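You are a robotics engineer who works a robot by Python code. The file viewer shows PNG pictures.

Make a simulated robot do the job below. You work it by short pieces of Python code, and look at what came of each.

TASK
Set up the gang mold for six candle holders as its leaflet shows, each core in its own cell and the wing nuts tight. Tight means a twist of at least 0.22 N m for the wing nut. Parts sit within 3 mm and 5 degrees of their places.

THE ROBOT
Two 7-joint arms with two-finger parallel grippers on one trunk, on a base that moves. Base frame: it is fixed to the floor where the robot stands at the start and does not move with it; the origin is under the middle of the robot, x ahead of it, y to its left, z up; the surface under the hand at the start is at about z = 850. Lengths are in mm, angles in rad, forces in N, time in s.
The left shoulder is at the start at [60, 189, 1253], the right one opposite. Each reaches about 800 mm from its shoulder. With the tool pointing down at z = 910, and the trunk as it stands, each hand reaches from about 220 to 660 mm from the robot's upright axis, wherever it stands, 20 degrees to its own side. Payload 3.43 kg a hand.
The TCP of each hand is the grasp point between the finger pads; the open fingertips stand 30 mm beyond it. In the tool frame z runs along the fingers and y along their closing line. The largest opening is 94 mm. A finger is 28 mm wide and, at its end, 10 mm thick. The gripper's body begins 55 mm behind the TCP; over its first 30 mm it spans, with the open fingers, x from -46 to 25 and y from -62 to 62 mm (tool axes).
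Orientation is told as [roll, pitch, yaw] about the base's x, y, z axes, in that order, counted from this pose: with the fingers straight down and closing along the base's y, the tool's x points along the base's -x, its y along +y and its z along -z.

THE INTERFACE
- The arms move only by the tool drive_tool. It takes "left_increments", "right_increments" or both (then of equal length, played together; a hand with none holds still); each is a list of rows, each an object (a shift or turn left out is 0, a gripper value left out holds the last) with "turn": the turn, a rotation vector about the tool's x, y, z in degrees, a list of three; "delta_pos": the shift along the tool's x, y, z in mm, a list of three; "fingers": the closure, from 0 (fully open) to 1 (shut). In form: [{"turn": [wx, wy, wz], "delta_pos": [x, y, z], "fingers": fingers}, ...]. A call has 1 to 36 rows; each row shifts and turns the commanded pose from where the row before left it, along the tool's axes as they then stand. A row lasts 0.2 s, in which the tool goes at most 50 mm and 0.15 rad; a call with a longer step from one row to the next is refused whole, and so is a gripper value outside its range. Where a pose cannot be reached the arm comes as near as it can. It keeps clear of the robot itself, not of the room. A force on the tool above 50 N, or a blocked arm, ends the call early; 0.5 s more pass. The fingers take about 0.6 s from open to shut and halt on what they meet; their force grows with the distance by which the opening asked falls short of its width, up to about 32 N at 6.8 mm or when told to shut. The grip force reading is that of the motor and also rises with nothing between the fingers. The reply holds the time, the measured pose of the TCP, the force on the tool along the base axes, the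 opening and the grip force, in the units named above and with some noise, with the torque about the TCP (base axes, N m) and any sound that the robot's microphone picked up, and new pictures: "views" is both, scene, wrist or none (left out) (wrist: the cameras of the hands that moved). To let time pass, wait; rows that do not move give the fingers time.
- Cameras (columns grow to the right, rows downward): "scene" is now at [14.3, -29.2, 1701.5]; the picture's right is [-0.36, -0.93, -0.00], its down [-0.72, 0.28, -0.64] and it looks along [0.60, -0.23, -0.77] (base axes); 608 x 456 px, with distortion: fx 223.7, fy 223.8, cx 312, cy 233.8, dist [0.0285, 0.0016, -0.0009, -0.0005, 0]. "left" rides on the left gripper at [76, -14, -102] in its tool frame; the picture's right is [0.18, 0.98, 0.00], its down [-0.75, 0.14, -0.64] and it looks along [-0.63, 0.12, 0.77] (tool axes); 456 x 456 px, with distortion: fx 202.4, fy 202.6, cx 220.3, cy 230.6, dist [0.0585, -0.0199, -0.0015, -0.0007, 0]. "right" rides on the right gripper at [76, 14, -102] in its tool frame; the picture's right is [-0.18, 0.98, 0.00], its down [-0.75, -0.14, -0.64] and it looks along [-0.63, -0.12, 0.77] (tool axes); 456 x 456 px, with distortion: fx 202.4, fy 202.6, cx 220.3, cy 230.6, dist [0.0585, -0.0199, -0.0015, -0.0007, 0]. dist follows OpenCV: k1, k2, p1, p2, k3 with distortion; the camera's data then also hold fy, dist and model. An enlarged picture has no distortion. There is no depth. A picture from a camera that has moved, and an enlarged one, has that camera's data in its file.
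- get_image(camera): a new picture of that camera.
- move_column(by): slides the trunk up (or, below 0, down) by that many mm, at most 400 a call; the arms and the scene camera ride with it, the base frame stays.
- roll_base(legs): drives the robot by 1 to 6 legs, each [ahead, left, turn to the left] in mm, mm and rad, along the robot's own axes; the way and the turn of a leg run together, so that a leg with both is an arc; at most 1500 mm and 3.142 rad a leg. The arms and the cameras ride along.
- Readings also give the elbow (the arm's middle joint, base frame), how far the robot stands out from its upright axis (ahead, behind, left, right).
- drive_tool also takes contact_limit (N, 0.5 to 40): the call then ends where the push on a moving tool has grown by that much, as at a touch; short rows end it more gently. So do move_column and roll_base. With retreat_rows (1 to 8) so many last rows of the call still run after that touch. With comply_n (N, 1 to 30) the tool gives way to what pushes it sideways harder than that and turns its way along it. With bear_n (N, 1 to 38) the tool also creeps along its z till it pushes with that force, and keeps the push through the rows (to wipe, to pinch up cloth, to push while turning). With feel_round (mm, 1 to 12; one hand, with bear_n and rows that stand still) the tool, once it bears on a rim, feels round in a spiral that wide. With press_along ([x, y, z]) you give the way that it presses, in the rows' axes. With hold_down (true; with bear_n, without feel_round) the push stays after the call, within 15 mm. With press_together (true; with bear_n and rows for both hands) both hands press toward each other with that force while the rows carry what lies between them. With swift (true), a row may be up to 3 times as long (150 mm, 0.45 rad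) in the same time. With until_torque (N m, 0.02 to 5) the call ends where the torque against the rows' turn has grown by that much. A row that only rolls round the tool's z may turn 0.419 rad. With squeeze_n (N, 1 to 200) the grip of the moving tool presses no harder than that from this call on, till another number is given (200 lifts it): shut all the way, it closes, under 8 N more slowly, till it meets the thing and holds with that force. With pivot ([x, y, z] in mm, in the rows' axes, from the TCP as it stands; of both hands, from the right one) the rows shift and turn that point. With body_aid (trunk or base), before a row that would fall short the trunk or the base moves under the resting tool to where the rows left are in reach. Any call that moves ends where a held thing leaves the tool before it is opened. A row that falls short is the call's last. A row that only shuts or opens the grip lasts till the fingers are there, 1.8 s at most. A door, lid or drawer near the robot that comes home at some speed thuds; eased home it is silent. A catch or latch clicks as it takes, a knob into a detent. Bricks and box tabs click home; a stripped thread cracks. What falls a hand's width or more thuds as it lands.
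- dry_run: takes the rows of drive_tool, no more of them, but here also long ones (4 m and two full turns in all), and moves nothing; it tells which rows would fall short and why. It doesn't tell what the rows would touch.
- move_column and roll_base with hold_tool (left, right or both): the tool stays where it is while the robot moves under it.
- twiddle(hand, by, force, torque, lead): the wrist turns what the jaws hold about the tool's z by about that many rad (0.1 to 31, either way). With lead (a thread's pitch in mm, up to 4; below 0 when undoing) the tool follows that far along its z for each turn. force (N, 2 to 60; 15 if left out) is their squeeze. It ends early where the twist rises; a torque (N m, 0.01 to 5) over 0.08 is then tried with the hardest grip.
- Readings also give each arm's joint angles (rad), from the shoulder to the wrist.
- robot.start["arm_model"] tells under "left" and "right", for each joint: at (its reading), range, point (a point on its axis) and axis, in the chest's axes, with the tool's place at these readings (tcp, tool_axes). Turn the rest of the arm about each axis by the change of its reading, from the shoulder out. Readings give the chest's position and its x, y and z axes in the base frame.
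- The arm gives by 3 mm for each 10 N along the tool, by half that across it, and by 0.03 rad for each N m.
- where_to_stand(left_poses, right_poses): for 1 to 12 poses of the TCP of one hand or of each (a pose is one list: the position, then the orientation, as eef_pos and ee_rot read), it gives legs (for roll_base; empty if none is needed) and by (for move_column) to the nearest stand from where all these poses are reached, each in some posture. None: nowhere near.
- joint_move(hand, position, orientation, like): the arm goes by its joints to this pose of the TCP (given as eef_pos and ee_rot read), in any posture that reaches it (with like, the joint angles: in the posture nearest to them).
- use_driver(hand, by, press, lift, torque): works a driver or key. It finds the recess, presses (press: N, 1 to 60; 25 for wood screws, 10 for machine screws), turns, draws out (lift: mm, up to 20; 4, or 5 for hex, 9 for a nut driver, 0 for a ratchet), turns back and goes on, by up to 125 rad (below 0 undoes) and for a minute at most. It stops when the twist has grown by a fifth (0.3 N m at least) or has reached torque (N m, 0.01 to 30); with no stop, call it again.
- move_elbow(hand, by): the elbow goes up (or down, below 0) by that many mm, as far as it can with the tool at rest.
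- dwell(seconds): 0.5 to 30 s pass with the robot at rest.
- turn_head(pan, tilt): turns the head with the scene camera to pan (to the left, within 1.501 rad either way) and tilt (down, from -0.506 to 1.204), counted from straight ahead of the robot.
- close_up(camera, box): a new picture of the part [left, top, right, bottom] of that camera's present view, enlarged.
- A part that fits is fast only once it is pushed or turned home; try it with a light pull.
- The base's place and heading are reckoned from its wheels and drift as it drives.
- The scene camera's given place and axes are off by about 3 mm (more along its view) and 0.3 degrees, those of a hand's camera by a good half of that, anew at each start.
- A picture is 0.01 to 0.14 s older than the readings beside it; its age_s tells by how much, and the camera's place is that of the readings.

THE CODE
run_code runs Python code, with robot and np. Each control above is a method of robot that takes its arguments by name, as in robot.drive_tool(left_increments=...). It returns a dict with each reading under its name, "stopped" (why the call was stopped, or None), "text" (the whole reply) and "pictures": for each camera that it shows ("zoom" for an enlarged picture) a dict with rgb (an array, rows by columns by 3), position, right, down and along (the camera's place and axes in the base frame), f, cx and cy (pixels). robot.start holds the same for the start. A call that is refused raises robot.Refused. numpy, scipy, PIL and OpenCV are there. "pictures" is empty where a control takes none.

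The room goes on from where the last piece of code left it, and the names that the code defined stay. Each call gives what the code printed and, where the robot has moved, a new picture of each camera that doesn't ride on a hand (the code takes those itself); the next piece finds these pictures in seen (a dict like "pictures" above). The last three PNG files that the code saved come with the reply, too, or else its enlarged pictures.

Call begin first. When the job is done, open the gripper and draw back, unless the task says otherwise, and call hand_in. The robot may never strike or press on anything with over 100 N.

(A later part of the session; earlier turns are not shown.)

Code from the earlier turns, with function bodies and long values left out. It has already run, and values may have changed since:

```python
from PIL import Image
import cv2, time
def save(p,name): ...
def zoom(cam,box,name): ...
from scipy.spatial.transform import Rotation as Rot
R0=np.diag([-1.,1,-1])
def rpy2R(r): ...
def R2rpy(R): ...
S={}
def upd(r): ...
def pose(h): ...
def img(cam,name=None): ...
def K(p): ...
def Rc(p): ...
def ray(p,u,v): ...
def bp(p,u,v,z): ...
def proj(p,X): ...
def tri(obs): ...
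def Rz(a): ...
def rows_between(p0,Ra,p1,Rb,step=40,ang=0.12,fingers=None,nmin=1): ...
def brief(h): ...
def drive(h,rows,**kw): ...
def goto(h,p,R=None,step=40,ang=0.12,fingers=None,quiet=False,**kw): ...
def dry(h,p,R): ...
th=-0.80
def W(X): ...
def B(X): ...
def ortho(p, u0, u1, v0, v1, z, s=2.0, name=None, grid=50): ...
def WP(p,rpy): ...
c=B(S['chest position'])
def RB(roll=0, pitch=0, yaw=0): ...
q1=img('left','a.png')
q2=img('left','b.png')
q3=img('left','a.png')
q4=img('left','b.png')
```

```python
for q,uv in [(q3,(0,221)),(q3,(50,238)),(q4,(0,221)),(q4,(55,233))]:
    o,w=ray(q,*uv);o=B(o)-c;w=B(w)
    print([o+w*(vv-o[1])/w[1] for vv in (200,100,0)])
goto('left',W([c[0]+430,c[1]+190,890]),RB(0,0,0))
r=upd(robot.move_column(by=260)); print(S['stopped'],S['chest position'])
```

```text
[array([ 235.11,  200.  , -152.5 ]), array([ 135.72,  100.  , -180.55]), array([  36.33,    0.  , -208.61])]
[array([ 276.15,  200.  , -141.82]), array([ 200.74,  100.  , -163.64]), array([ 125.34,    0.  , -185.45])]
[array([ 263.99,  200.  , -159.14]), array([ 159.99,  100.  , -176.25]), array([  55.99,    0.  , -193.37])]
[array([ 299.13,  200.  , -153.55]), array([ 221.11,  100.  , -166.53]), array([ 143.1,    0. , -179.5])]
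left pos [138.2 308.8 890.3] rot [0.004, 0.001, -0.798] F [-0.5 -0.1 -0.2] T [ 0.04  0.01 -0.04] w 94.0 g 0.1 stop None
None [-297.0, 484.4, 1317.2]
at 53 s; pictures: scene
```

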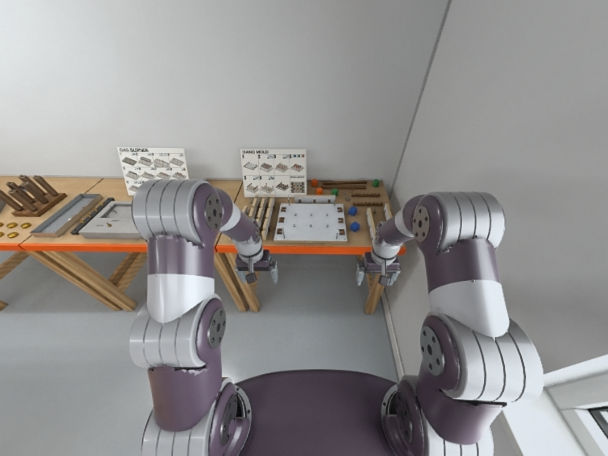

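```python
brief('left');brief('right')
def base_to(u,v,**kw):
    x,y,hd=S['robot x, y, heading']; t=W([u,v,0]); d=Rz(-hd)@(t-[x,y,0])
    r=upd(robot.roll_base(legs=[[float(d[0]),float(d[1]),float(th-hd)]],**kw))
    x,y,hd=S['robot x, y, heading']; print('base',B([x,y,0]),hd,S['stopped']); return r
base_to(-100,150)
base_to(50,150)
r=upd(robot.turn_head(pan=0,tilt=1.05))
print(S['chest position'])
```

```text
left pos [ 138.7  307.2 1149.4] rot [0.002, -0.001, -0.799] F [-0.9  0.1  1.1] T [-0.03  0.02  0.06] w 94.0 g 0.1 stop None
right pos [-136.8   39.  1138.3] rot [-0.001, 0.001, -0.784] F [-0.8 -0.3  0.3] T [ 0.01 -0.02  0.02] w 94.0 g 0.1 stop None
base [-90.15 149.03   0.  ] -0.793 None
base [ 52.48 149.35   0.  ] -0.8 None
[142.6, 62.3, 1318.3]
at 59 s; pictures: scene
```

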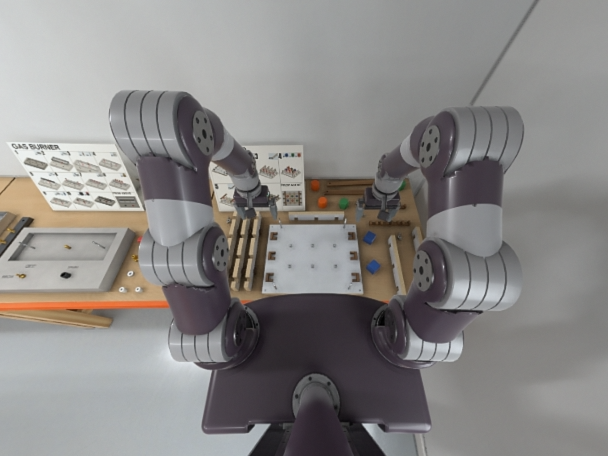

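```python
r=upd(robot.move_column(by=-60))
def bpose(h):
    p,R=pose(h); return B(p), Rot.from_matrix(Rz(-th)@R@R0.T).as_euler('xyz')
def brief(h):
    p,e=bpose(h)
    print(h,'uvz',p,'rpy',[round(float(x),4) for x in e],'F',B(S[h+'_wrist_force']),'T',B(S[h+'_torque']),'w',S[h+'_width'],'g',S[h+'_grip_force'],'stop',S['stopped'])
def go(h,p,yaw=0,roll=0,pitch=0,**kw): return goto(h,W(p),RB(roll,pitch,yaw),**kw)
print(dry('left',W([560,300,1060]),RB(0,-0.5,0)))
go('left',[560,300,1060],0,pitch=-0.5)
p=img('left'); Image.fromarray(p['rgb'][::-1,::-1]).save('a.png')
```

```text
every row is in reach
left uvz [ 560.26  297.84 1059.9 ] rpy [0.005, -0.5, -0.003] F [ 0.21 -0.07 -0.2 ] T [-0.01 -0.01 -0.01] w 94.0 g 0.1 stop None
at 62 s; pictures: scene, a.png
```

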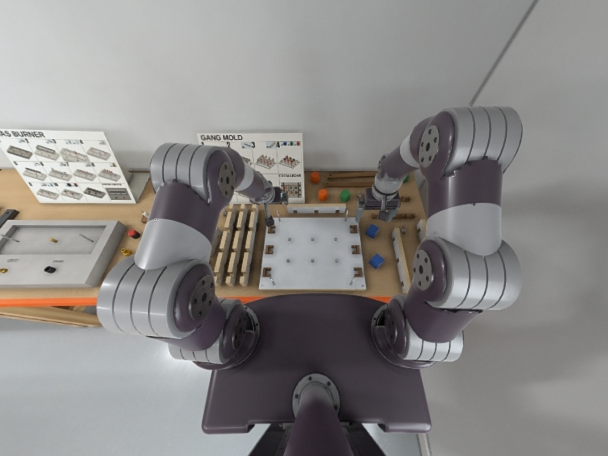

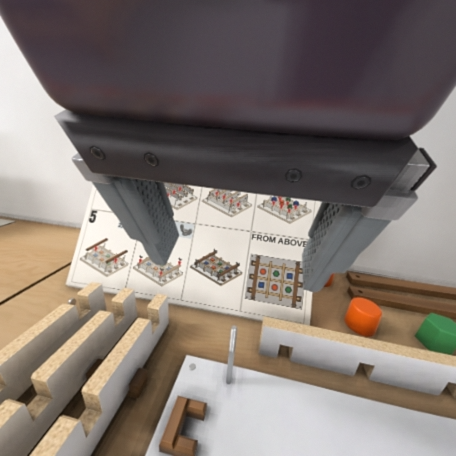

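```python
def zf(cam,box,name):
    # box in flipped (180 deg) coordinates
    l,t,r_,b=box
    p=robot.close_up(camera=cam,box=[456-r_,456-b,456-l,456-t])['pictures']['zoom']
    Image.fromarray(p['rgb'][::-1,::-1]).save(name); return p
zf('left',[236,232,316,312],'a.png')
zf('left',[170,222,250,302],'b.png')
zf('left',[75,200,190,305],'c.png')
```

```text
at 62 s; pictures: a.png, b.png, c.png
```

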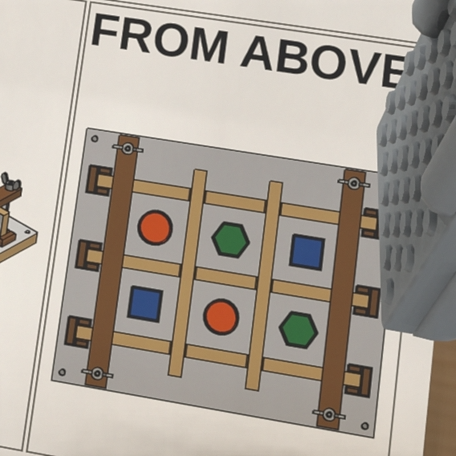

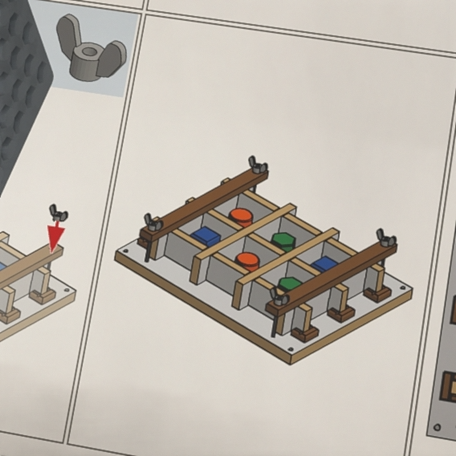

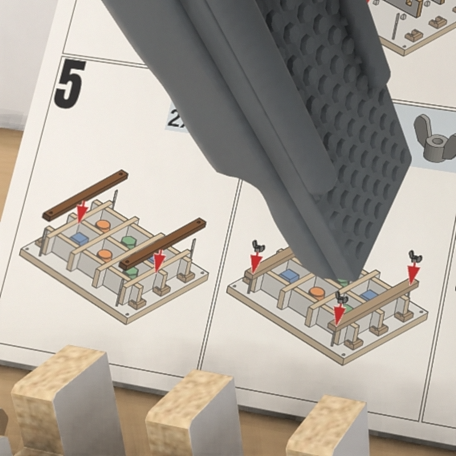

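```python
go('left',[590,340,1100],0,pitch=-0.95)
p=img('left'); Image.fromarray(p['rgb'][::-1,::-1]).save('a.png')
```

```text
left uvz [ 584.29  328.46 1089.7 ] rpy [0.006, -0.831, 0.007] F [-0.56 -0.72 -0.7 ] T [ 0.02  0.02 -0.03] w 94.0 g 0.0 stop None
at 64 s; pictures: scene, a.png
```

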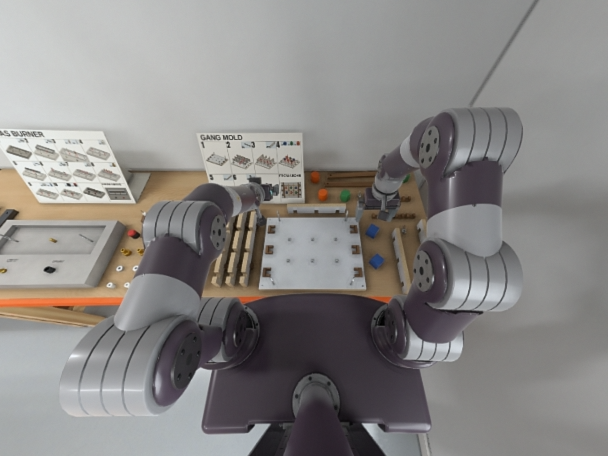

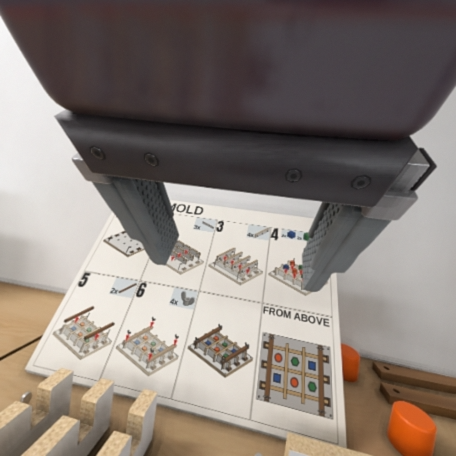

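```python
print(S['left_joint angles'],B(S['left_elbow']),S['chest position'])
zf('left',[195,215,315,310],'a.png')
zf('left',[245,325,345,425],'b.png')
go('left',[480,330,1060],0)
print(S['left_joint angles'],B(S['left_elbow']),S['chest position'])
p=img('left'); Image.fromarray(p['rgb'][::-1,::-1]).save('c.png')
```

```text
[-0.028, -0.321, 1.682, 1.054, -2.847, 0.112, 2.871] [ 223.89  334.44 1409.5 ] [141.6, 62.6, 1258.6]
left uvz [ 528.33  329.55 1073.5 ] rpy [0.01, -0.389, 0.004] F [-0.63 -0.22  0.5 ] T [ 0.02 -0.01 -0.02] w 94.0 g 0.0 stop None
[-0.023, 0.559, 0.056, 2.154, -2.323, 0.026, 2.347] [ 318.71  330.74 1506.6 ] [141.9, 62.5, 1258.5]
at 65 s; pictures: scene, a.png, b.png, c.png
```

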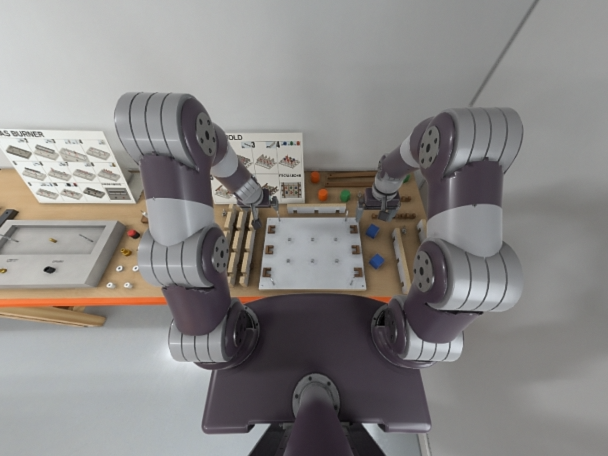

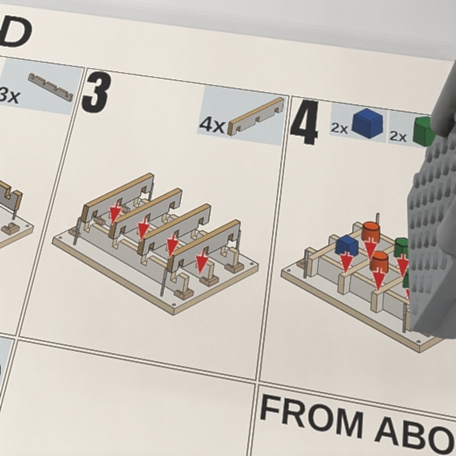

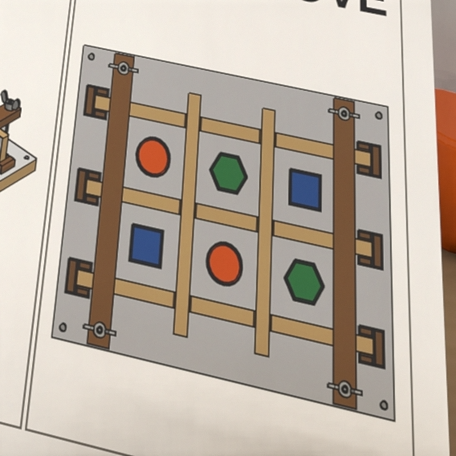

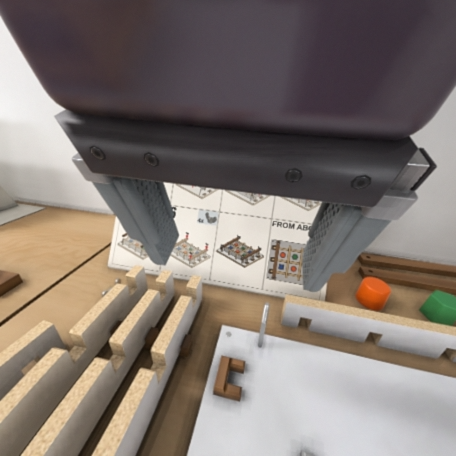

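```python
r=upd(robot.move_column(by=80))
Q0=[0,0.55,0.2,1.65,0,0.7,0]
def jmove(h,p,R,like):
    r=upd(robot.joint_move(hand=h,position=[float(x) for x in W(p)],orientation=[float(x) for x in R2rpy(R)],like=[float(x) for x in like])); brief(h); print(S[h+'_joint angles']); return r
jmove('left',[490,330,1140],RB(),Q0)
r=upd(robot.move_column(by=-80))
brief('left')
```

```text
left uvz [ 491.13  329.72 1139.1 ] rpy [-0.004, -0.001, -0.0] F [ 0.5  -0.06 -1.  ] T [0.01 0.06 0.  ] w 94.0 g 0.1 stop None
[-0.012, 0.86, -0.476, 2.244, 0.005, 0.511, 0.009]
left uvz [ 490.21  330.06 1060.7 ] rpy [-0.002, -0.003, 0.001] F [-0.29  0.56  0.2 ] T [-0.02 -0.01 -0.02] w 94.0 g 0.0 stop None
at 71 s; pictures: scene
```

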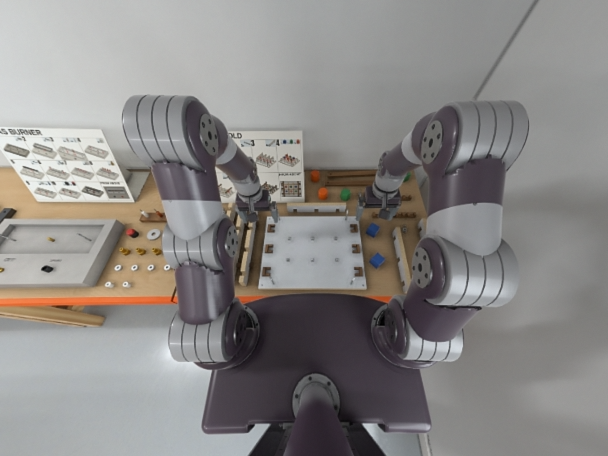

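```python
go('left',[400,420,1060],0); print(S['left_joint angles'])
p=img('left'); Image.fromarray(p['rgb'][::-1,::-1]).save('a.png')
pzl=zf('left',[30,200,290,456],'b.png')
ortho(pzl,250,750,300,680,905,2,'c.png');
```

```text
left uvz [ 401.21  419.84 1059.7 ] rpy [-0.0, 0.002, 0.003] F [ 0.01 -0.85  0.  ] T [-0.01 -0.01 -0.01] w 94.0 g 0.1 stop None
[0.286, 0.705, -0.394, 2.524, -0.003, 0.309, -0.281]
at 72 s; pictures: scene, a.png, b.png, c.png
```

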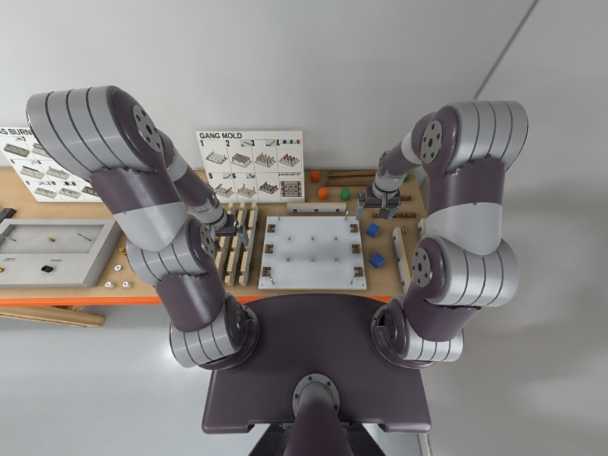

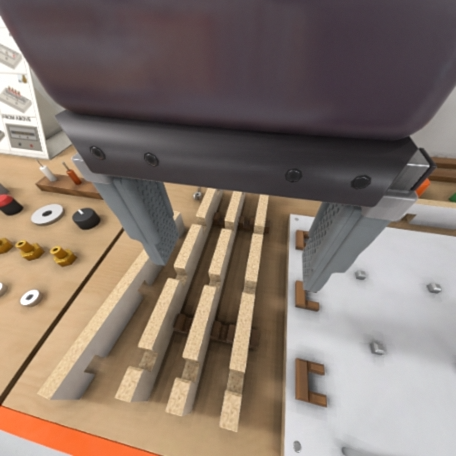

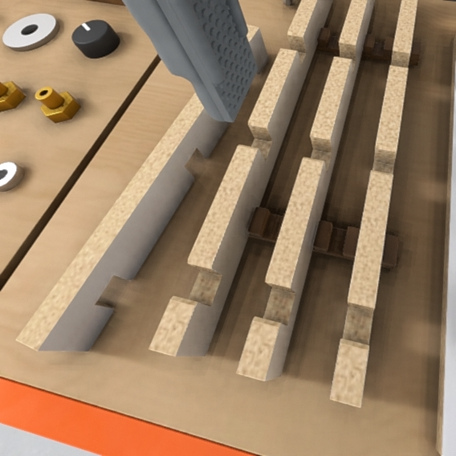

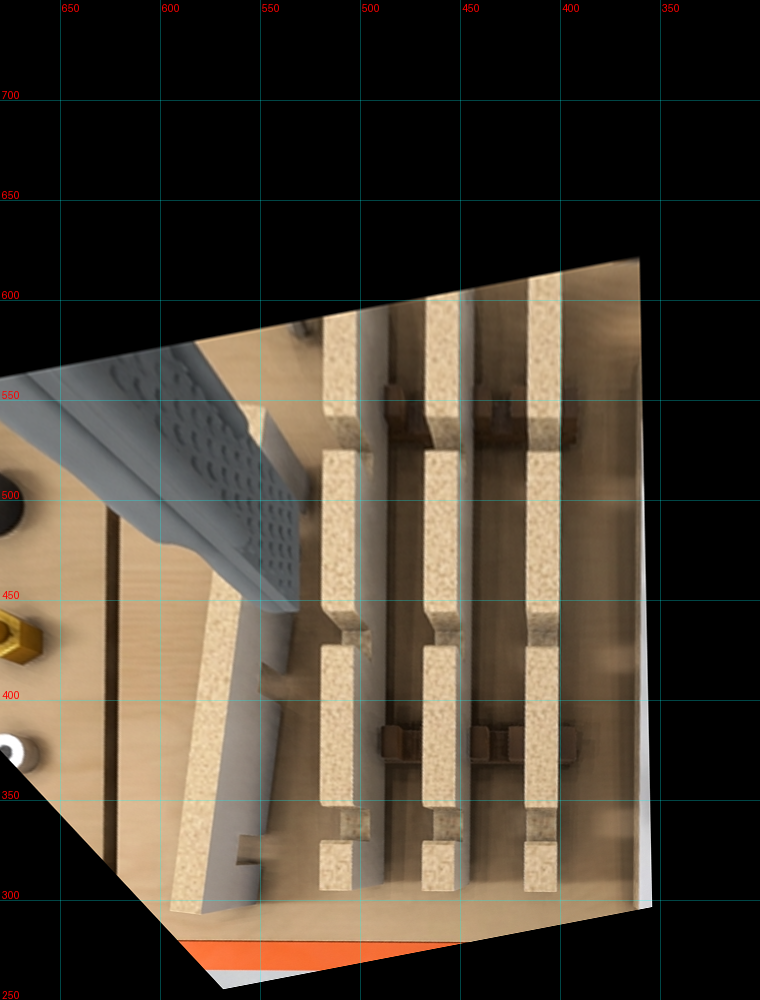

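```python
for i in range(5):
    upd(robot.dwell(seconds=0.5)); p=img('left'); P,R=pose('left')
    print(P,np.array(S['left_ee_rot'])*1000,p['position'],np.array(p['along'])*100, R.T@(np.array(p['position'])-P), S['left_joint angles'])
print(Rc(p)@R)
```

```text
[ 580.5    5.1 1059.8] [   2.    2. -797.] [ 517.9   50.6 1163.5] [ 52.49 -36.48 -76.91] [  76.5   -12.77 -103.57] [0.286, 0.705, -0.394, 2.524, -0.007, 0.311, -0.276]
[ 580.5    5.1 1059.7] [   2.    2. -797.] [ 517.9   50.6 1163.5] [ 52.47 -36.48 -76.92] [  76.5   -12.77 -103.67] [0.286, 0.705, -0.394, 2.524, -0.009, 0.309, -0.276]
[ 580.5    5.1 1059.7] [   2.    2. -797.] [ 517.9   50.6 1163.5] [ 52.47 -36.48 -76.92] [  76.5   -12.77 -103.67] [0.286, 0.705, -0.394, 2.524, -0.009, 0.309, -0.276]
[ 580.5    5.  1059.7] [   2.    2. -797.] [ 518.    50.5 1163.5] [ 52.47 -36.48 -76.92] [  76.43  -12.7  -103.67] [0.286, 0.705, -0.394, 2.524, -0.009, 0.309, -0.276]
[ 580.5    5.  1059.7] [   2.    2. -797.] [ 517.9   50.5 1163.5] [ 52.47 -36.48 -76.92] [  76.5   -12.77 -103.67] [0.286, 0.705, -0.394, 2.524, -0.009, 0.309, -0.276]
[[ 0.18  0.98 -0.  ]
 [-0.75  0.14 -0.64]
 [-0.63  0.12  0.77]]
at 75 s; pictures: scene
```

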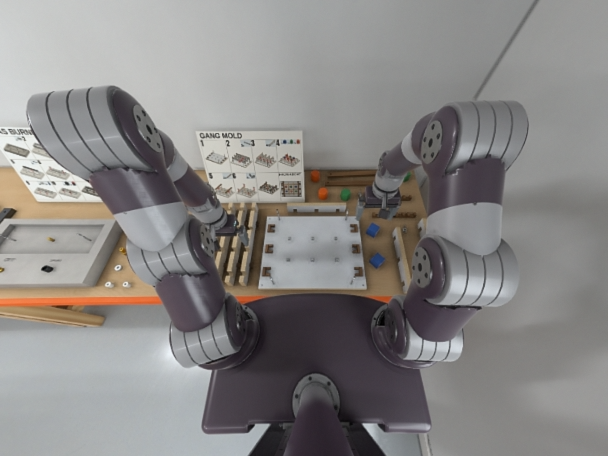

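```python
def hires(cam,mag=3,rows=(0,304),cols=(0,456)):
    n=int(round(456/mag)); tiles=[]
    ys=np.linspace(rows[0],rows[1]-n,int(np.ceil((rows[1]-rows[0]-n)/(n*0.8)))+1).astype(int)
    xs=np.linspace(cols[0],cols[1]-n,int(np.ceil((cols[1]-cols[0]-n)/(n*0.8)))+1).astype(int)
    for y in ys:
        for x in xs:
            tiles.append(robot.close_up(camera=cam,box=[int(x),int(y),int(x+n),int(y+n)])['pictures']['zoom'])
    f=tiles[0]['f']; k=f/202.4
    cx=220.3*k;cy=230.6*k;Wd=int(456*k);H=int(rows[1]*k)
    acc=np.zeros((H,Wd,3),'f4');wt=np.zeros((H,Wd),'f4')
    for t in tiles:
        s=f/t['f'];M=np.array([[s,0,cx-s*t['cx']],[0,s,cy-s*t['cy']]])
        h,w=t['rgb'].shape[:2]
        m=np.outer(np.minimum(np.arange(h),np.arange(h)[::-1]),np.minimum(np.arange(w),np.arange(w)[::-1])).astype('f4')
        a=cv2.warpAffine(t['rgb'].astype('f4'),M,(Wd,H),flags=cv2.INTER_CUBIC,borderMode=cv2.BORDER_REPLICATE);m=cv2.warpAffine(m,M,(Wd,H))
        acc+=a*m[...,None];wt+=m
    out={k_:v for k_,v in tiles[0].items() if k_!='rgb'}
    out.update(rgb=np.clip(acc/np.maximum(wt,1e-6)[...,None],0,255).astype('u1'),f=f,cx=cx,cy=cy,cam=cam)
    if cam!='scene': out['P'],out['R']=pose(cam)
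    return out
t0=time.time()
go('left',[480,450,1020],0); upd(robot.dwell(seconds=0.5))
h=hires('left'); print(time.time()-t0,h['rgb'].shape,h['f'],h['R'].T@(h['position']-h['P']))
Image.fromarray(h['rgb'][::-1,::-1]).save('a.png')
CV=[h]
```

```text
left uvz [ 480.46  450.35 1020.7 ] rpy [-0.002, 0.002, -0.007] F [-0.29  0.28  0.3 ] T [-0.01 -0.01 -0.01] w 94.0 g 0.0 stop None
16.937813997268677 (938, 1407, 3) 624.8 [  75.83  -14.07 -101.2 ]
at 77 s; pictures: scene, a.png
```

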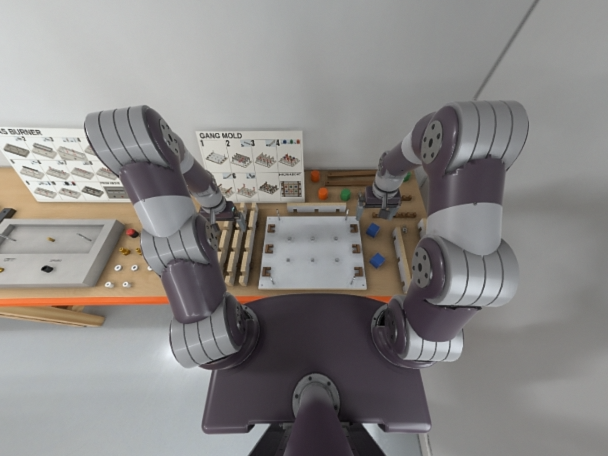

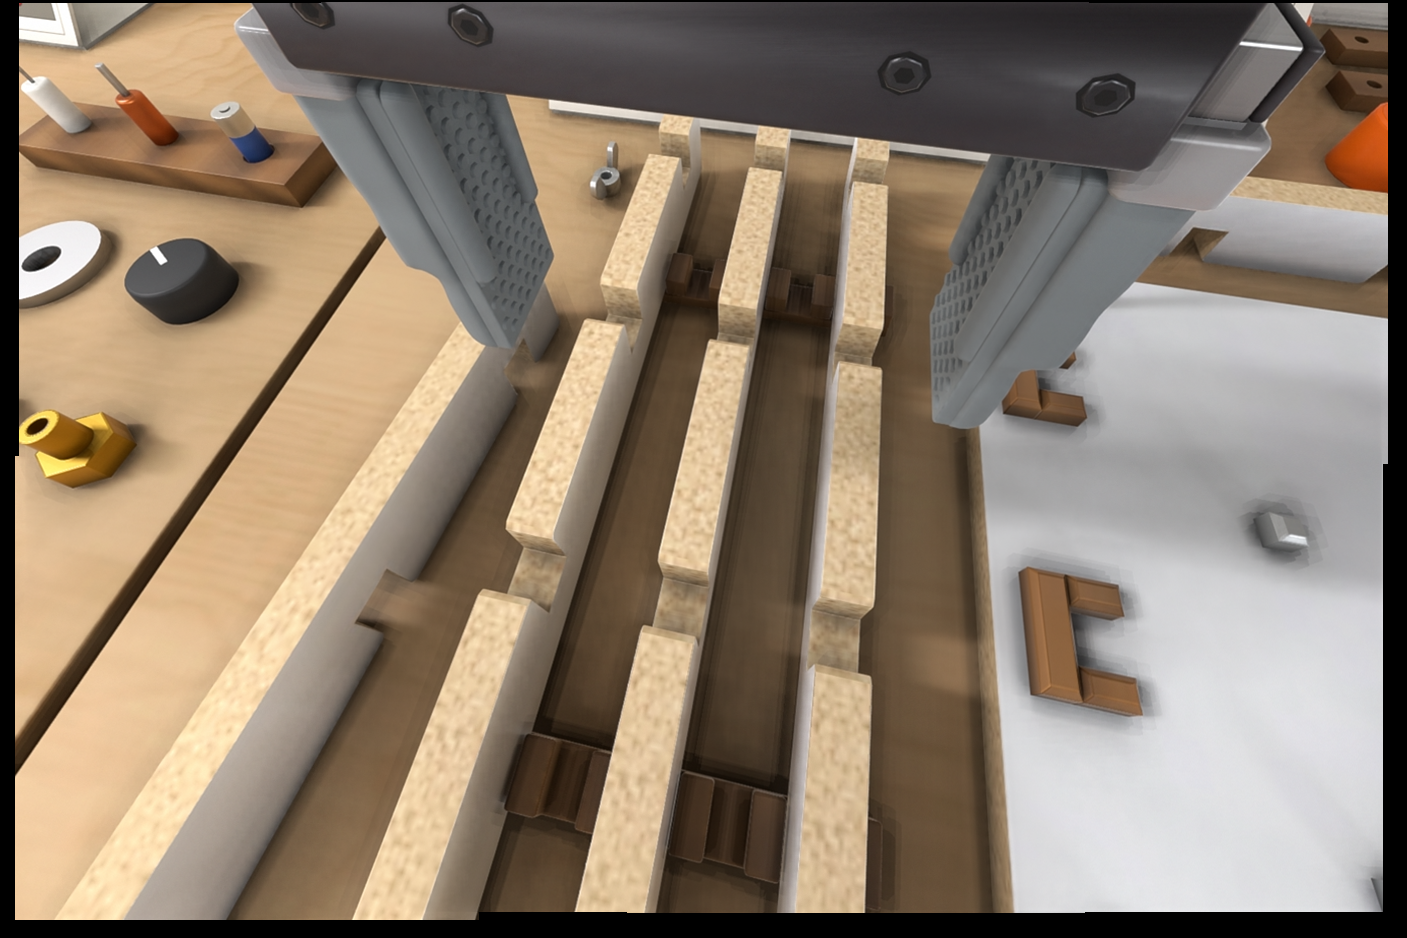

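```python
t0=time.time()
for (pp,yaw) in [([480,450,1030],-0.8),([490,440,1020],-1.57),([480,440,1060],-2.4),([560,460,1040],0),([470,460,1030],0.8),([470,470,1020],1.57)]:
    go('left',pp,yaw); upd(robot.dwell(seconds=0.5)); h=hires('left',mag=2.5,rows=(0,270)); CV.append(h)
    print(h['R'].T@(h['position']-h['P']),Rot.from_matrix((Rc(h)@h['R']).T@(Rc(CV[0])@CV[0]['R'])).as_rotvec()*1000,S['left_joint angles'])
print(time.time()-t0)
```

```text
left uvz [ 478.7   450.11 1028.9 ] rpy [-0.001, 0.003, -0.796] F [-0.28 -0.   -0.5 ] T [-0.    0.01  0.02] w 94.0 g 0.1 stop None
[  75.4   -13.4  -102.36] [-2.21  0.94  0.55] [0.302, 0.908, -0.363, 2.164, -0.007, 0.431, -1.093]
left uvz [ 490.23  440.02 1020.3 ] rpy [0.002, 0.001, -1.573] F [-0.15  0.56 -1.1 ] T [-0.02  0.02 -0.01] w 94.0 g 0.1 stop None
[  78.66  -14.54 -100.25] [-1.21 -0.09 -1.  ] [0.272, 0.929, -0.328, 2.11, 0.0, 0.426, -1.841]
left uvz [ 479.61  440.44 1060.9 ] rpy [-0.002, -0.001, -2.4052] F [-0.43  0.56 -0.8 ] T [-0.01  0.02  0.  ] w 94.0 g 0.2 stop None
[  76.19  -15.52 -100.2 ] [ 1.45  0.09 -0.59] [0.279, 0.803, -0.318, 2.152, -0.002, 0.504, -2.681]
left uvz [ 561.3   459.66 1040.4 ] rpy [-0.0, -0.003, 0.003] F [-0.01  0.57  0.4 ] T [0. 0. 0.] w 94.0 g 0.1 stop None
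[  77.29  -13.49 -100.55] [-0.21 -0.37 -1.42] [0.274, 0.997, -0.272, 1.735, 0.002, 0.679, -0.271]
left uvz [ 468.25  458.59 1028.3 ] rpy [-0.002, -0.003, 0.8] F [-1.06 -0.37  0.7 ] T [0.01 0.01 0.01] w 94.0 g 0.1 stop None
[  76.37  -12.85 -101.48] [ 1.75 -3.14  2.07] [0.34, 0.792, -0.155, 2.098, -0.002, 0.401, 0.457]
left uvz [ 470.46  471.77 1019.1 ] rpy [-0.001, 0.003, 1.575] F [ 0.36 -0.63 -0.2 ] T [-0.01 -0.    0.03] w 94.0 g 0.0 stop None
[  74.94  -14.49 -102.9 ] [-0.21 -3.    0.04] [0.368, 0.812, -0.126, 2.054, 0.01, 0.4, 1.196]
72.13747596740723
at 94 s; pictures: scene, 172_zoom.png, 173_zoom.png, 174_zoom.png
```

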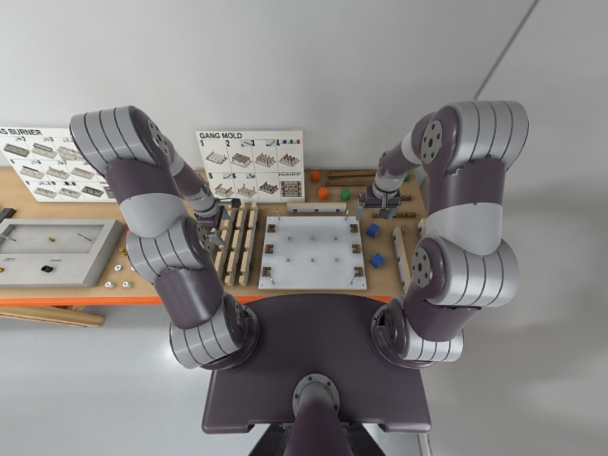

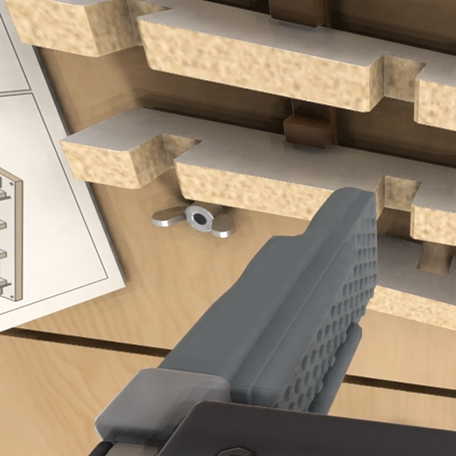

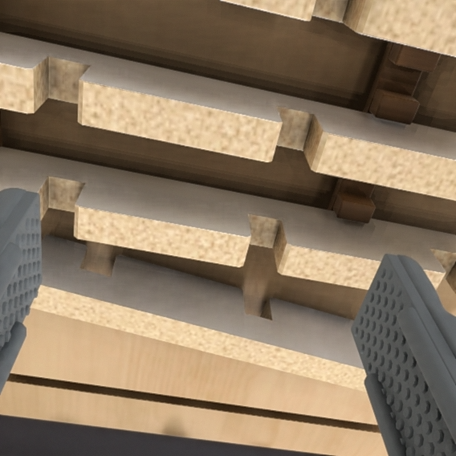

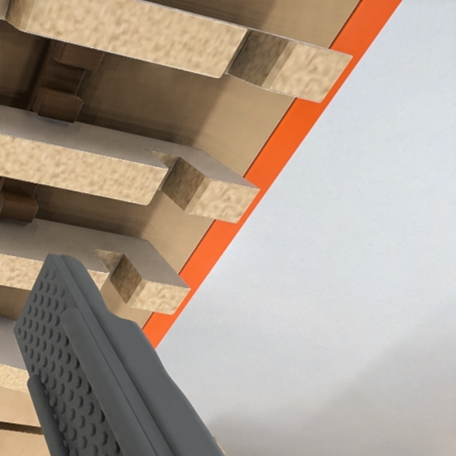

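```python
from scipy.optimize import least_squares
def match_views(views,u0,u1,v0,v1,z,pts,s=3.0,hw=6,sr=7,thr=0.7,hw2=None):
    O=[cv2.cvtColor(ortho(p,u0,u1,v0,v1,z,s),cv2.COLOR_RGB2GRAY).astype('f4') for p in views]
    O=[cv2.GaussianBlur(o,(0,0),1.0) for o in O]
    a=int(hw*s);a2=int((hw2 or hw)*s);b=int(sr*s);tracks=[]
    for (u,v) in pts:
        y=int(round((u1-u)*s));x=int(round((v1-v)*s));best=[]
        for ref in range(len(views)):
            T=O[ref][y-a:y+a+1,x-a2:x+a2+1]
            if T.shape!=(2*a+1,2*a2+1) or T.min()<5 or T.std()<2: continue
            tr=[]
            for i,o in enumerate(O):
                Wn=o[y-a-b:y+a+b+1,x-a2-b:x+a2+b+1]
                if Wn.shape!=(2*(a+b)+1,2*(a2+b)+1): continue
                m=cv2.matchTemplate(Wn,T,cv2.TM_CCOEFF_NORMED);_,mv,_,(mx,my)=cv2.minMaxLoc(m)
                if mv<thr or mx in(0,2*b) or my in(0,2*b): continue
                dx=(m[my,mx-1]-m[my,mx+1])/(2*(m[my,mx-1]-2*mv+m[my,mx+1]));dy=(m[my-1,mx]-m[my+1,mx])/(2*(m[my-1,mx]-2*mv+m[my+1,mx]))
                X=W([u1-(y+my+dy-b)/s,v1-(x+mx+dx-b)/s,z]); tr.append((i,proj(views[i],X)[0]))
            if len(tr)>len(best): best=tr
            if ref>=3 and len(best)>=4: break
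        if len(best)>=3: tracks.append((W([u,v,z]),best))
    return tracks
pts=[(u,v) for v in (409,460,511) for u in list(range(358,420,12))+list(range(456,518,12))+list(range(554,615,12))+[317]]
trk=match_views(CV,280,700,370,620,905,pts,hw=7,hw2=4.5,thr=0.75)
print(len(trk),[len(t[1]) for t in trk])
def campose(p,x,mode):
    if mode=='cam': C=np.array(p['position'],float);Rm=Rc(p)
    else: C=p['P']+p['R']@CP0[p['cam']];Rm=CR0[p['cam']]@p['R'].T
    return C+Rm.T@x[:3],Rot.from_rotvec(x[3:6]).as_matrix()@Rm
CP0={'left':np.mean([h['R'].T@(h['position']-h['P']) for h in CV],0)}
CR0={'left':Rot.from_matrix([Rc(h)@h['R'] for h in CV]).mean().as_matrix()}
def BA(views,trk,mode,perview=0,fit=True):
    n=len(views)
    def res(x,det=False):
        cp=[campose(p,x[:6]*fit+(x[6+6*i:12+6*i] if perview else 0),mode) for i,p in enumerate(views)]
        out=[];Xs=[]
        for X0,tr in trk:
            A=np.zeros((3,3));b=np.zeros(3);L=[]
            for i,uv in tr:
                p=views[i];w=cp[i][1].T@np.array([(uv[0]-p['cx'])/p['f'],(uv[1]-p['cy'])/p['f'],1]);w/=np.linalg.norm(w)
                M=np.eye(3)-np.outer(w,w);A+=M;b+=M@cp[i][0];L.append((M,cp[i][0]))
            X=np.linalg.solve(A,b);Xs.append(X)
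            for M,o in L: out.extend(M@(X-o))
        if det: return np.array(out),np.array(Xs)
        out=list(out)+list(x[:3]/2*0.3)+list(x[3:6]/0.003*0.3)
        if perview: out+=list((x[6:].reshape(-1,6)/[1,1,1,.002,.002,.002]).ravel()*perview)
        return np.array(out)
    x0=np.zeros(6+(6*n if perview else 0))
    sol=least_squares(res,x0,loss='soft_l1',f_scale=0.4,x_scale=np.tile([1,1,1,.003,.003,.003],len(x0)//6))
    r,Xs=res(sol.x,True);r=np.linalg.norm(r.reshape(-1,3),axis=1)
    print(mode,perview,'t',sol.x[:3],'r',sol.x[3:6]*1000,'median',np.median(r).round(3),'p90',np.percentile(r,90).round(2),'z',np.median(Xs[:,2]).round(2),Xs[:,2].std().round(2))
    return sol.x,Xs
for mode in('cam','read'):
    BA(CV,trk,mode,fit=False); x,Xs=BA(CV,trk,mode)
x,Xs=BA(CV,trk,'cam',0.5); print(x[6:].reshape(-1,6)*[1,1,1,1e3,1e3,1e3])
```

```text
57 [4, 6, 5, 5, 5, 5, 6, 7, 6, 7, 7, 7, 7, 7, 6, 6, 6, 7, 4, 3, 4, 5, 6, 6, 6, 6, 7, 7, 7, 7, 7, 7, 6, 6, 6, 5, 5, 3, 4, 5, 5, 5, 6, 6, 7, 7, 7, 7, 7, 7, 6, 5, 7, 7, 7, 6, 3]
cam 0 t [0. 0. 0.] r [0. 0. 0.] median 1.343 p90 2.07 z 903.89 2.11
cam 0 t [  1.56 -40.83  55.91] r [-10.23   2.06   5.25] median 0.975 p90 1.43 z 840.65 2.1
read 0 t [0. 0. 0.] r [0. 0. 0.] median 0.787 p90 1.31 z 902.92 2.02
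read 0 t [ 0.01 -1.9   4.55] r [-1.36 -0.77  2.52] median 0.553 p90 1.2 z 901.54 2.02
cam 0.5 t [0.08 4.77 2.82] r [ 1.59  0.19 -0.46] median 0.043 p90 0.7 z 925.76 1.84
[[ 0.97  0.53  0.08  0.32 -0.4  -0.61]
 [-0.33  0.25  0.2   0.53 -0.3   0.34]
 [-0.36  2.48 -0.38  0.12  0.46  1.29]
 [-0.01 -0.94  1.01  0.09 -0.01 -0.42]
 [ 0.53 -3.23 -2.03 -0.46  0.02 -0.85]
 [-0.69  1.97  1.48  0.5  -0.36  0.31]
 [ 0.11 -0.87 -0.37 -0.96  0.67  0.02]]
at 94 s; pictures: none, as the robot has not moved
```

```python
def clean(views,trk,cp,thr):
    out=[]
    for X0,tr in trk:
        tr=list(tr)
        while len(tr)>=3:
            obs=[(dict(views[i],position=cp[i][0],right=cp[i][1][0],down=cp[i][1][1],along=cp[i][1][2]),*uv) for i,uv in tr]
            X,e=tri(obs)
            if max(e)<thr: out.append((X,tr));break
            tr.pop(int(np.argmax(e)))
    return out
cp=[campose(p,x[:6]+x[6+6*i:12+6*i],'cam') for i,p in enumerate(CV)]
trk2=clean(CV,trk,cp,0.25);print(len(trk2),sum(len(t[1]) for t in trk2),np.bincount([i for t in trk2 for i,_ in t[1]]))
def BA2(views,trk,sr=(0.6,0.002),sc=(1.0,0.0015),sv=0.08):
    n=len(views)
    def poses(x):
        return [campose(p,x[:6]+x[6+6*i:12+6*i],'read') for i,p in enumerate(views)]
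    def dev(x):
        cp=poses(x);D=[]
        for i,p in enumerate(views):
            C,Rm=campose(p,x[:6],'cam');D.append(np.r_[Rm@(cp[i][0]-C),Rot.from_matrix(cp[i][1]@Rm.T).as_rotvec()])
        return np.array(D)
    idx=[np.array([i for i,_ in tr]) for _,tr in trk]
    dirs=[np.array([[(uv[0]-views[i]['cx'])/views[i]['f'],(uv[1]-views[i]['cy'])/views[i]['f'],1] for i,uv in tr]) for _,tr in trk]
    dirs=[d/np.linalg.norm(d,axis=1)[:,None] for d in dirs]
    def res(x,det=False):
        cp=poses(x);Cs=np.array([c[0] for c in cp]);Rs=np.array([c[1] for c in cp]);out=[];Xs=[]
        for ii,d in zip(idx,dirs):
            w=np.einsum('nji,nj->ni',Rs[ii],d);M=np.eye(3)-w[:,:,None]*w[:,None,:]
            X=np.linalg.solve(M.sum(0),np.einsum('nij,nj->i',M,Cs[ii]));Xs.append(X)
            dist=np.linalg.norm(X-Cs[ii],axis=1)[:,None]
            out.append((np.einsum('nij,nj->ni',M,X-Cs[ii])*220/dist).ravel())
        out=np.concatenate(out)
        if det: return out,np.array(Xs)
        return np.r_[out/sv,x[:3]/[1.3,1.3,2.2],x[3:6]/0.003,(x[6:].reshape(-1,6)/np.repeat(sr,3)).ravel(),(dev(x)/np.repeat(sc,3)).ravel()]
    x0=np.zeros(6+6*n)
    sol=least_squares(res,x0,x_scale=np.tile([1,1,1,.003,.003,.003],n+1))
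    r,Xs=res(sol.x,True);k=[1,1,1,1e3,1e3,1e3]
    cov=np.linalg.inv(sol.jac.T@sol.jac)
    print('mount',sol.x[:6]*k,'sd',np.sqrt(np.diag(cov))[:6]*k,'vis rms',r.std().round(3),'z',np.median(Xs[:,2]).round(2))
    print('dev read\n',sol.x[6:].reshape(-1,6)*k);print('dev cam\n',dev(sol.x)*k)
    return sol.x,Xs,poses(sol.x)
xL,Xs,cpL=BA2(CV,trk2)
print(CP0['left'])
```

```text
56 322 [47 46 49 47 33 49 51]
mount [0.19 0.35 0.91 1.94 0.17 0.53] sd [0.27 1.08 1.35 0.59 1.83 2.15] vis rms 0.023 z 906.75
dev read
 [[-0.17 -0.6   0.22 -1.32 -0.86 -0.84]
 [-0.31  0.85 -0.38 -0.07 -0.47 -0.96]
 [ 0.2  -0.26 -0.15 -0.35 -0.91  1.34]
 [-0.5  -0.46 -0.1  -0.98  0.33  0.45]
 [ 0.19 -0.54  0.4   0.81 -0.12  0.45]
 [ 0.73  0.78  0.42  1.57  1.41 -0.6 ]
 [-0.12  0.29 -0.36  0.65  0.65  0.24]]
dev cam
 [[-0.05 -0.96 -0.19 -0.52 -0.85 -0.77]
 [-0.77 -0.68 -0.25  1.25  0.98  1.05]
 [ 0.26  2.18  0.56  0.13  0.64  1.4 ]
 [ 0.98  0.3  -0.88  0.17 -0.36 -0.83]
 [-0.54  0.52  0.35  1.21  0.92 -0.48]
 [-0.45  0.47  0.43 -0.39 -1.67 -0.41]
 [ 0.58 -1.78  0.02 -1.54  0.37  0.13]]
[  76.38  -14.05 -101.28]
at 94 s; pictures: none, as the robot has not moved
```

```python
def withpose(p,c): return dict(p,position=c[0],right=c[1][0],down=c[1][1],along=c[1][2])
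CVr=[withpose(p,c) for p,c in zip(CV,cpL)]
MOUNT={'left':xL[:6].copy()}
def fix(p):
    h=p['cam'];a=campose(p,MOUNT[h],'read');b=campose(p,MOUNT[h],'cam')
    Rm=Rot.from_matrix([a[1],b[1]]).mean().as_matrix()
    return withpose(p,(0.75*a[0]+0.25*b[0],Rm))
def sweep(views,u,v,z0,z1,hw=6,dz=0.5,s=3):
    zs=np.arange(z0,z1,dz);sc=[]
    for z in zs:
        O=[cv2.cvtColor(ortho(p,u-hw,u+hw,v-hw,v+hw,z,s),cv2.COLOR_RGB2GRAY).astype('f4').ravel() for p in views]
        O=[(o-o.mean())/(o.std()+1e-3) for o in O if o.min()>3]
        if len(O)<2: sc.append(-1);continue
        C=np.array(O)@np.array(O).T/len(O[0]);sc.append(np.sort(C[np.triu_indices(len(O),1)])[::-1][:max(1,len(O))].mean())
    i=int(np.argmax(sc));return float(zs[i]),round(float(sc[i]),2)
Bx=np.array([B(X) for X in Xs]);print(Bx[np.abs(Bx[:,2]-906.7)<1.5][::3])
for n,(u,v) in dict(seam=(500,625),bench=(450,380),bench2=(600,570),cross=(420,568),cross2=(330,583)).items(): print(n,sweep(CVr,u,v,835,915,8))
ortho(CVr[0],290,700,280,620,906.7,2.5,'a.png');
ortho(CVr[6],280,660,270,440,867,3,'b.png',grid=20);
ortho(CVr[2],280,700,380,620,906.7,2.5,'c.png');
```

```text
[[358.77 408.51 906.76]
 [394.39 409.67 906.8 ]
 [455.61 409.67 906.78]
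 [491.18 409.67 906.83]
 [552.55 409.68 906.77]
 [588.32 409.58 906.47]
 [359.18 456.84 906.72]
 [394.37 460.02 906.73]
 [455.64 460.07 906.75]
 [491.21 460.08 906.79]
 [552.59 460.06 906.64]
 [588.59 459.06 906.75]
 [318.29 456.79 906.7 ]
 [382.52 510.41 906.76]
 [418.11 510.44 906.73]
 [479.37 510.47 906.76]
 [514.96 510.49 906.78]
 [576.41 510.61 906.63]
 [612.18 510.73 906.49]]
seam (848.0, 0.88)
bench (907.0, 0.69)
bench2 (837.0, 0.78)
cross (866.0, 0.75)
cross2 (898.5, 0.43)
at 94 s; pictures: a.png, b.png, c.png
```

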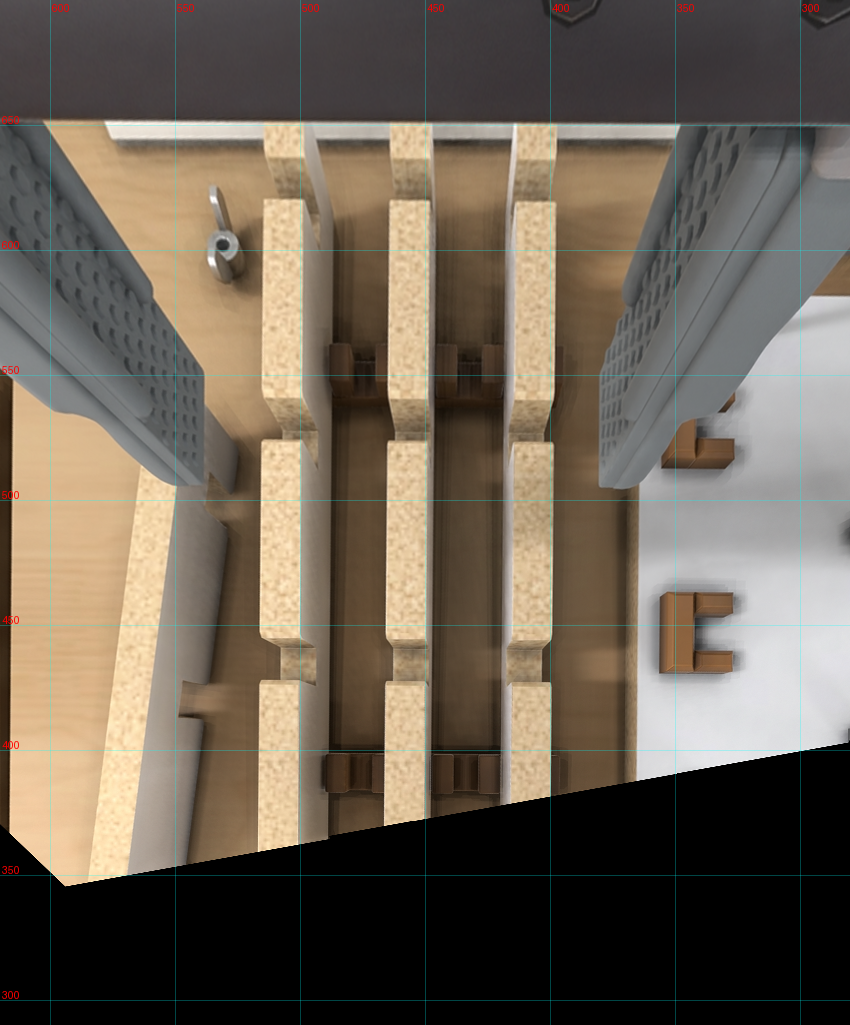

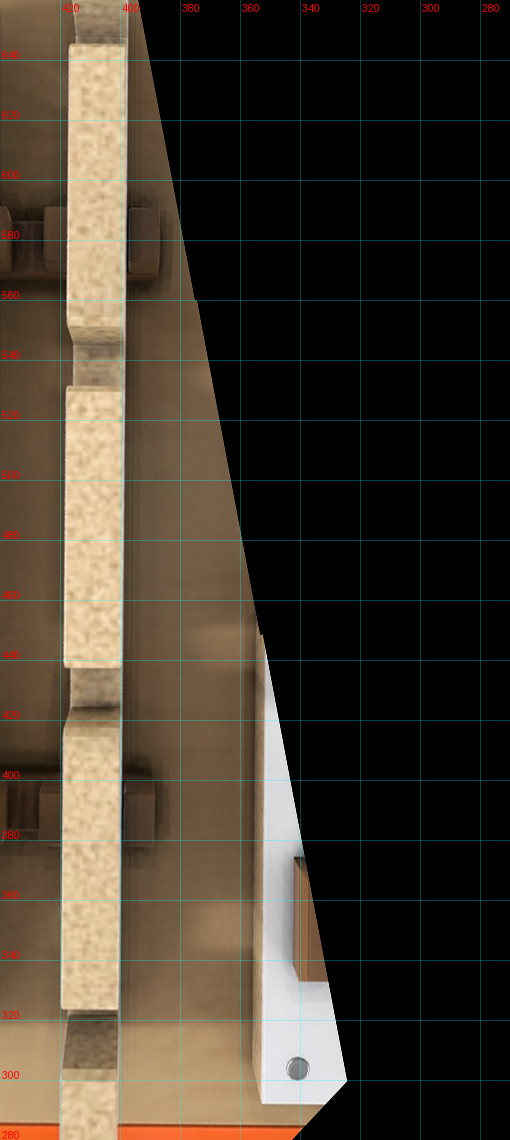

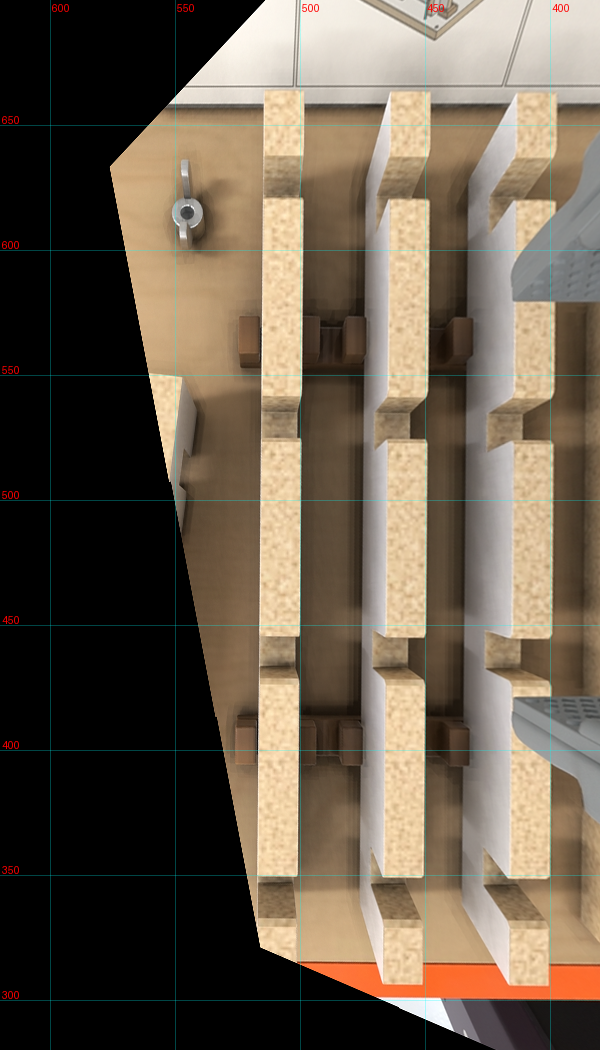

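```python
go('right',[470,-200,1060],0); print(S['right_joint angles'])
def view(h,mag=2.5,rows=(0,270),cols=(0,456),name=None):
    upd(robot.dwell(seconds=0.5)); p=hires(h,mag,rows,cols)
    if name: Image.fromarray(p['rgb'][::-1,::-1]).save(name)
    return p
PV=[]
for (pp,yaw) in [([460,250,1060],0),([380,180,1080],0),([520,150,1060],0),([460,130,1060],-1.57),([460,270,1060],-1.57)]:
    go('left',pp,yaw); PV.append(view('left')); print(S['left_joint angles'])
for i,n in zip((1,2,4),'abc'): ortho(fix(PV[i]),280,700,-70,370,867,2,n+'.png')
```

```text
right uvz [ 470.59 -200.83 1059.9 ] rpy [-0.001, 0.001, 0.001] F [ 0.64 -0.34  0.2 ] T [-0.01 -0.    0.04] w 94.0 g 0.0 stop None
[0.415, 0.433, 0.436, 1.681, 0.0, 0.592, -0.417]
left uvz [ 459.72  248.29 1058.3 ] rpy [0.005, 0.003, 0.001] F [ 0.29 -0.42  0.4 ] T [ 0.    0.   -0.03] w 94.0 g 0.0 stop None
[-0.246, 0.646, -0.091, 2.142, -0.01, 0.449, 0.258]
left uvz [ 379.95  180.79 1081.  ] rpy [0.001, -0.001, 0.002] F [ 0.7   0.58 -0.3 ] T [-0.01 -0.01  0.01] w 94.0 g 0.1 stop None
[-0.52, 0.48, -0.056, 2.318, 0.003, 0.398, 0.52]
left uvz [ 519.78  149.95 1060.2 ] rpy [0.0, 0.004, -0.0] F [-0.28 -0.29  0.4 ] T [-0.03  0.01  0.  ] w 94.0 g 0.0 stop None
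[-0.424, 0.845, -0.134, 1.751, 0.002, 0.682, 0.426]
left uvz [ 459.82  130.26 1061.1 ] rpy [0.004, 0.003, -1.579] F [ 0.76  1.21 -0.1 ] T [ 0.01 -0.01  0.  ] w 94.0 g 0.0 stop None
[-0.532, 0.703, -0.042, 1.92, -0.007, 0.557, -1.037]
left uvz [ 459.45  271.83 1057.8 ] rpy [0.004, -0.005, -1.568] F [0.92 0.08 0.4 ] T [-0.    0.06 -0.01] w 94.0 g 0.1 stop None
[-0.182, 0.574, 0.033, 2.098, 0.003, 0.429, -1.389]
at 109 s; pictures: scene, a.png, b.png, c.png
```

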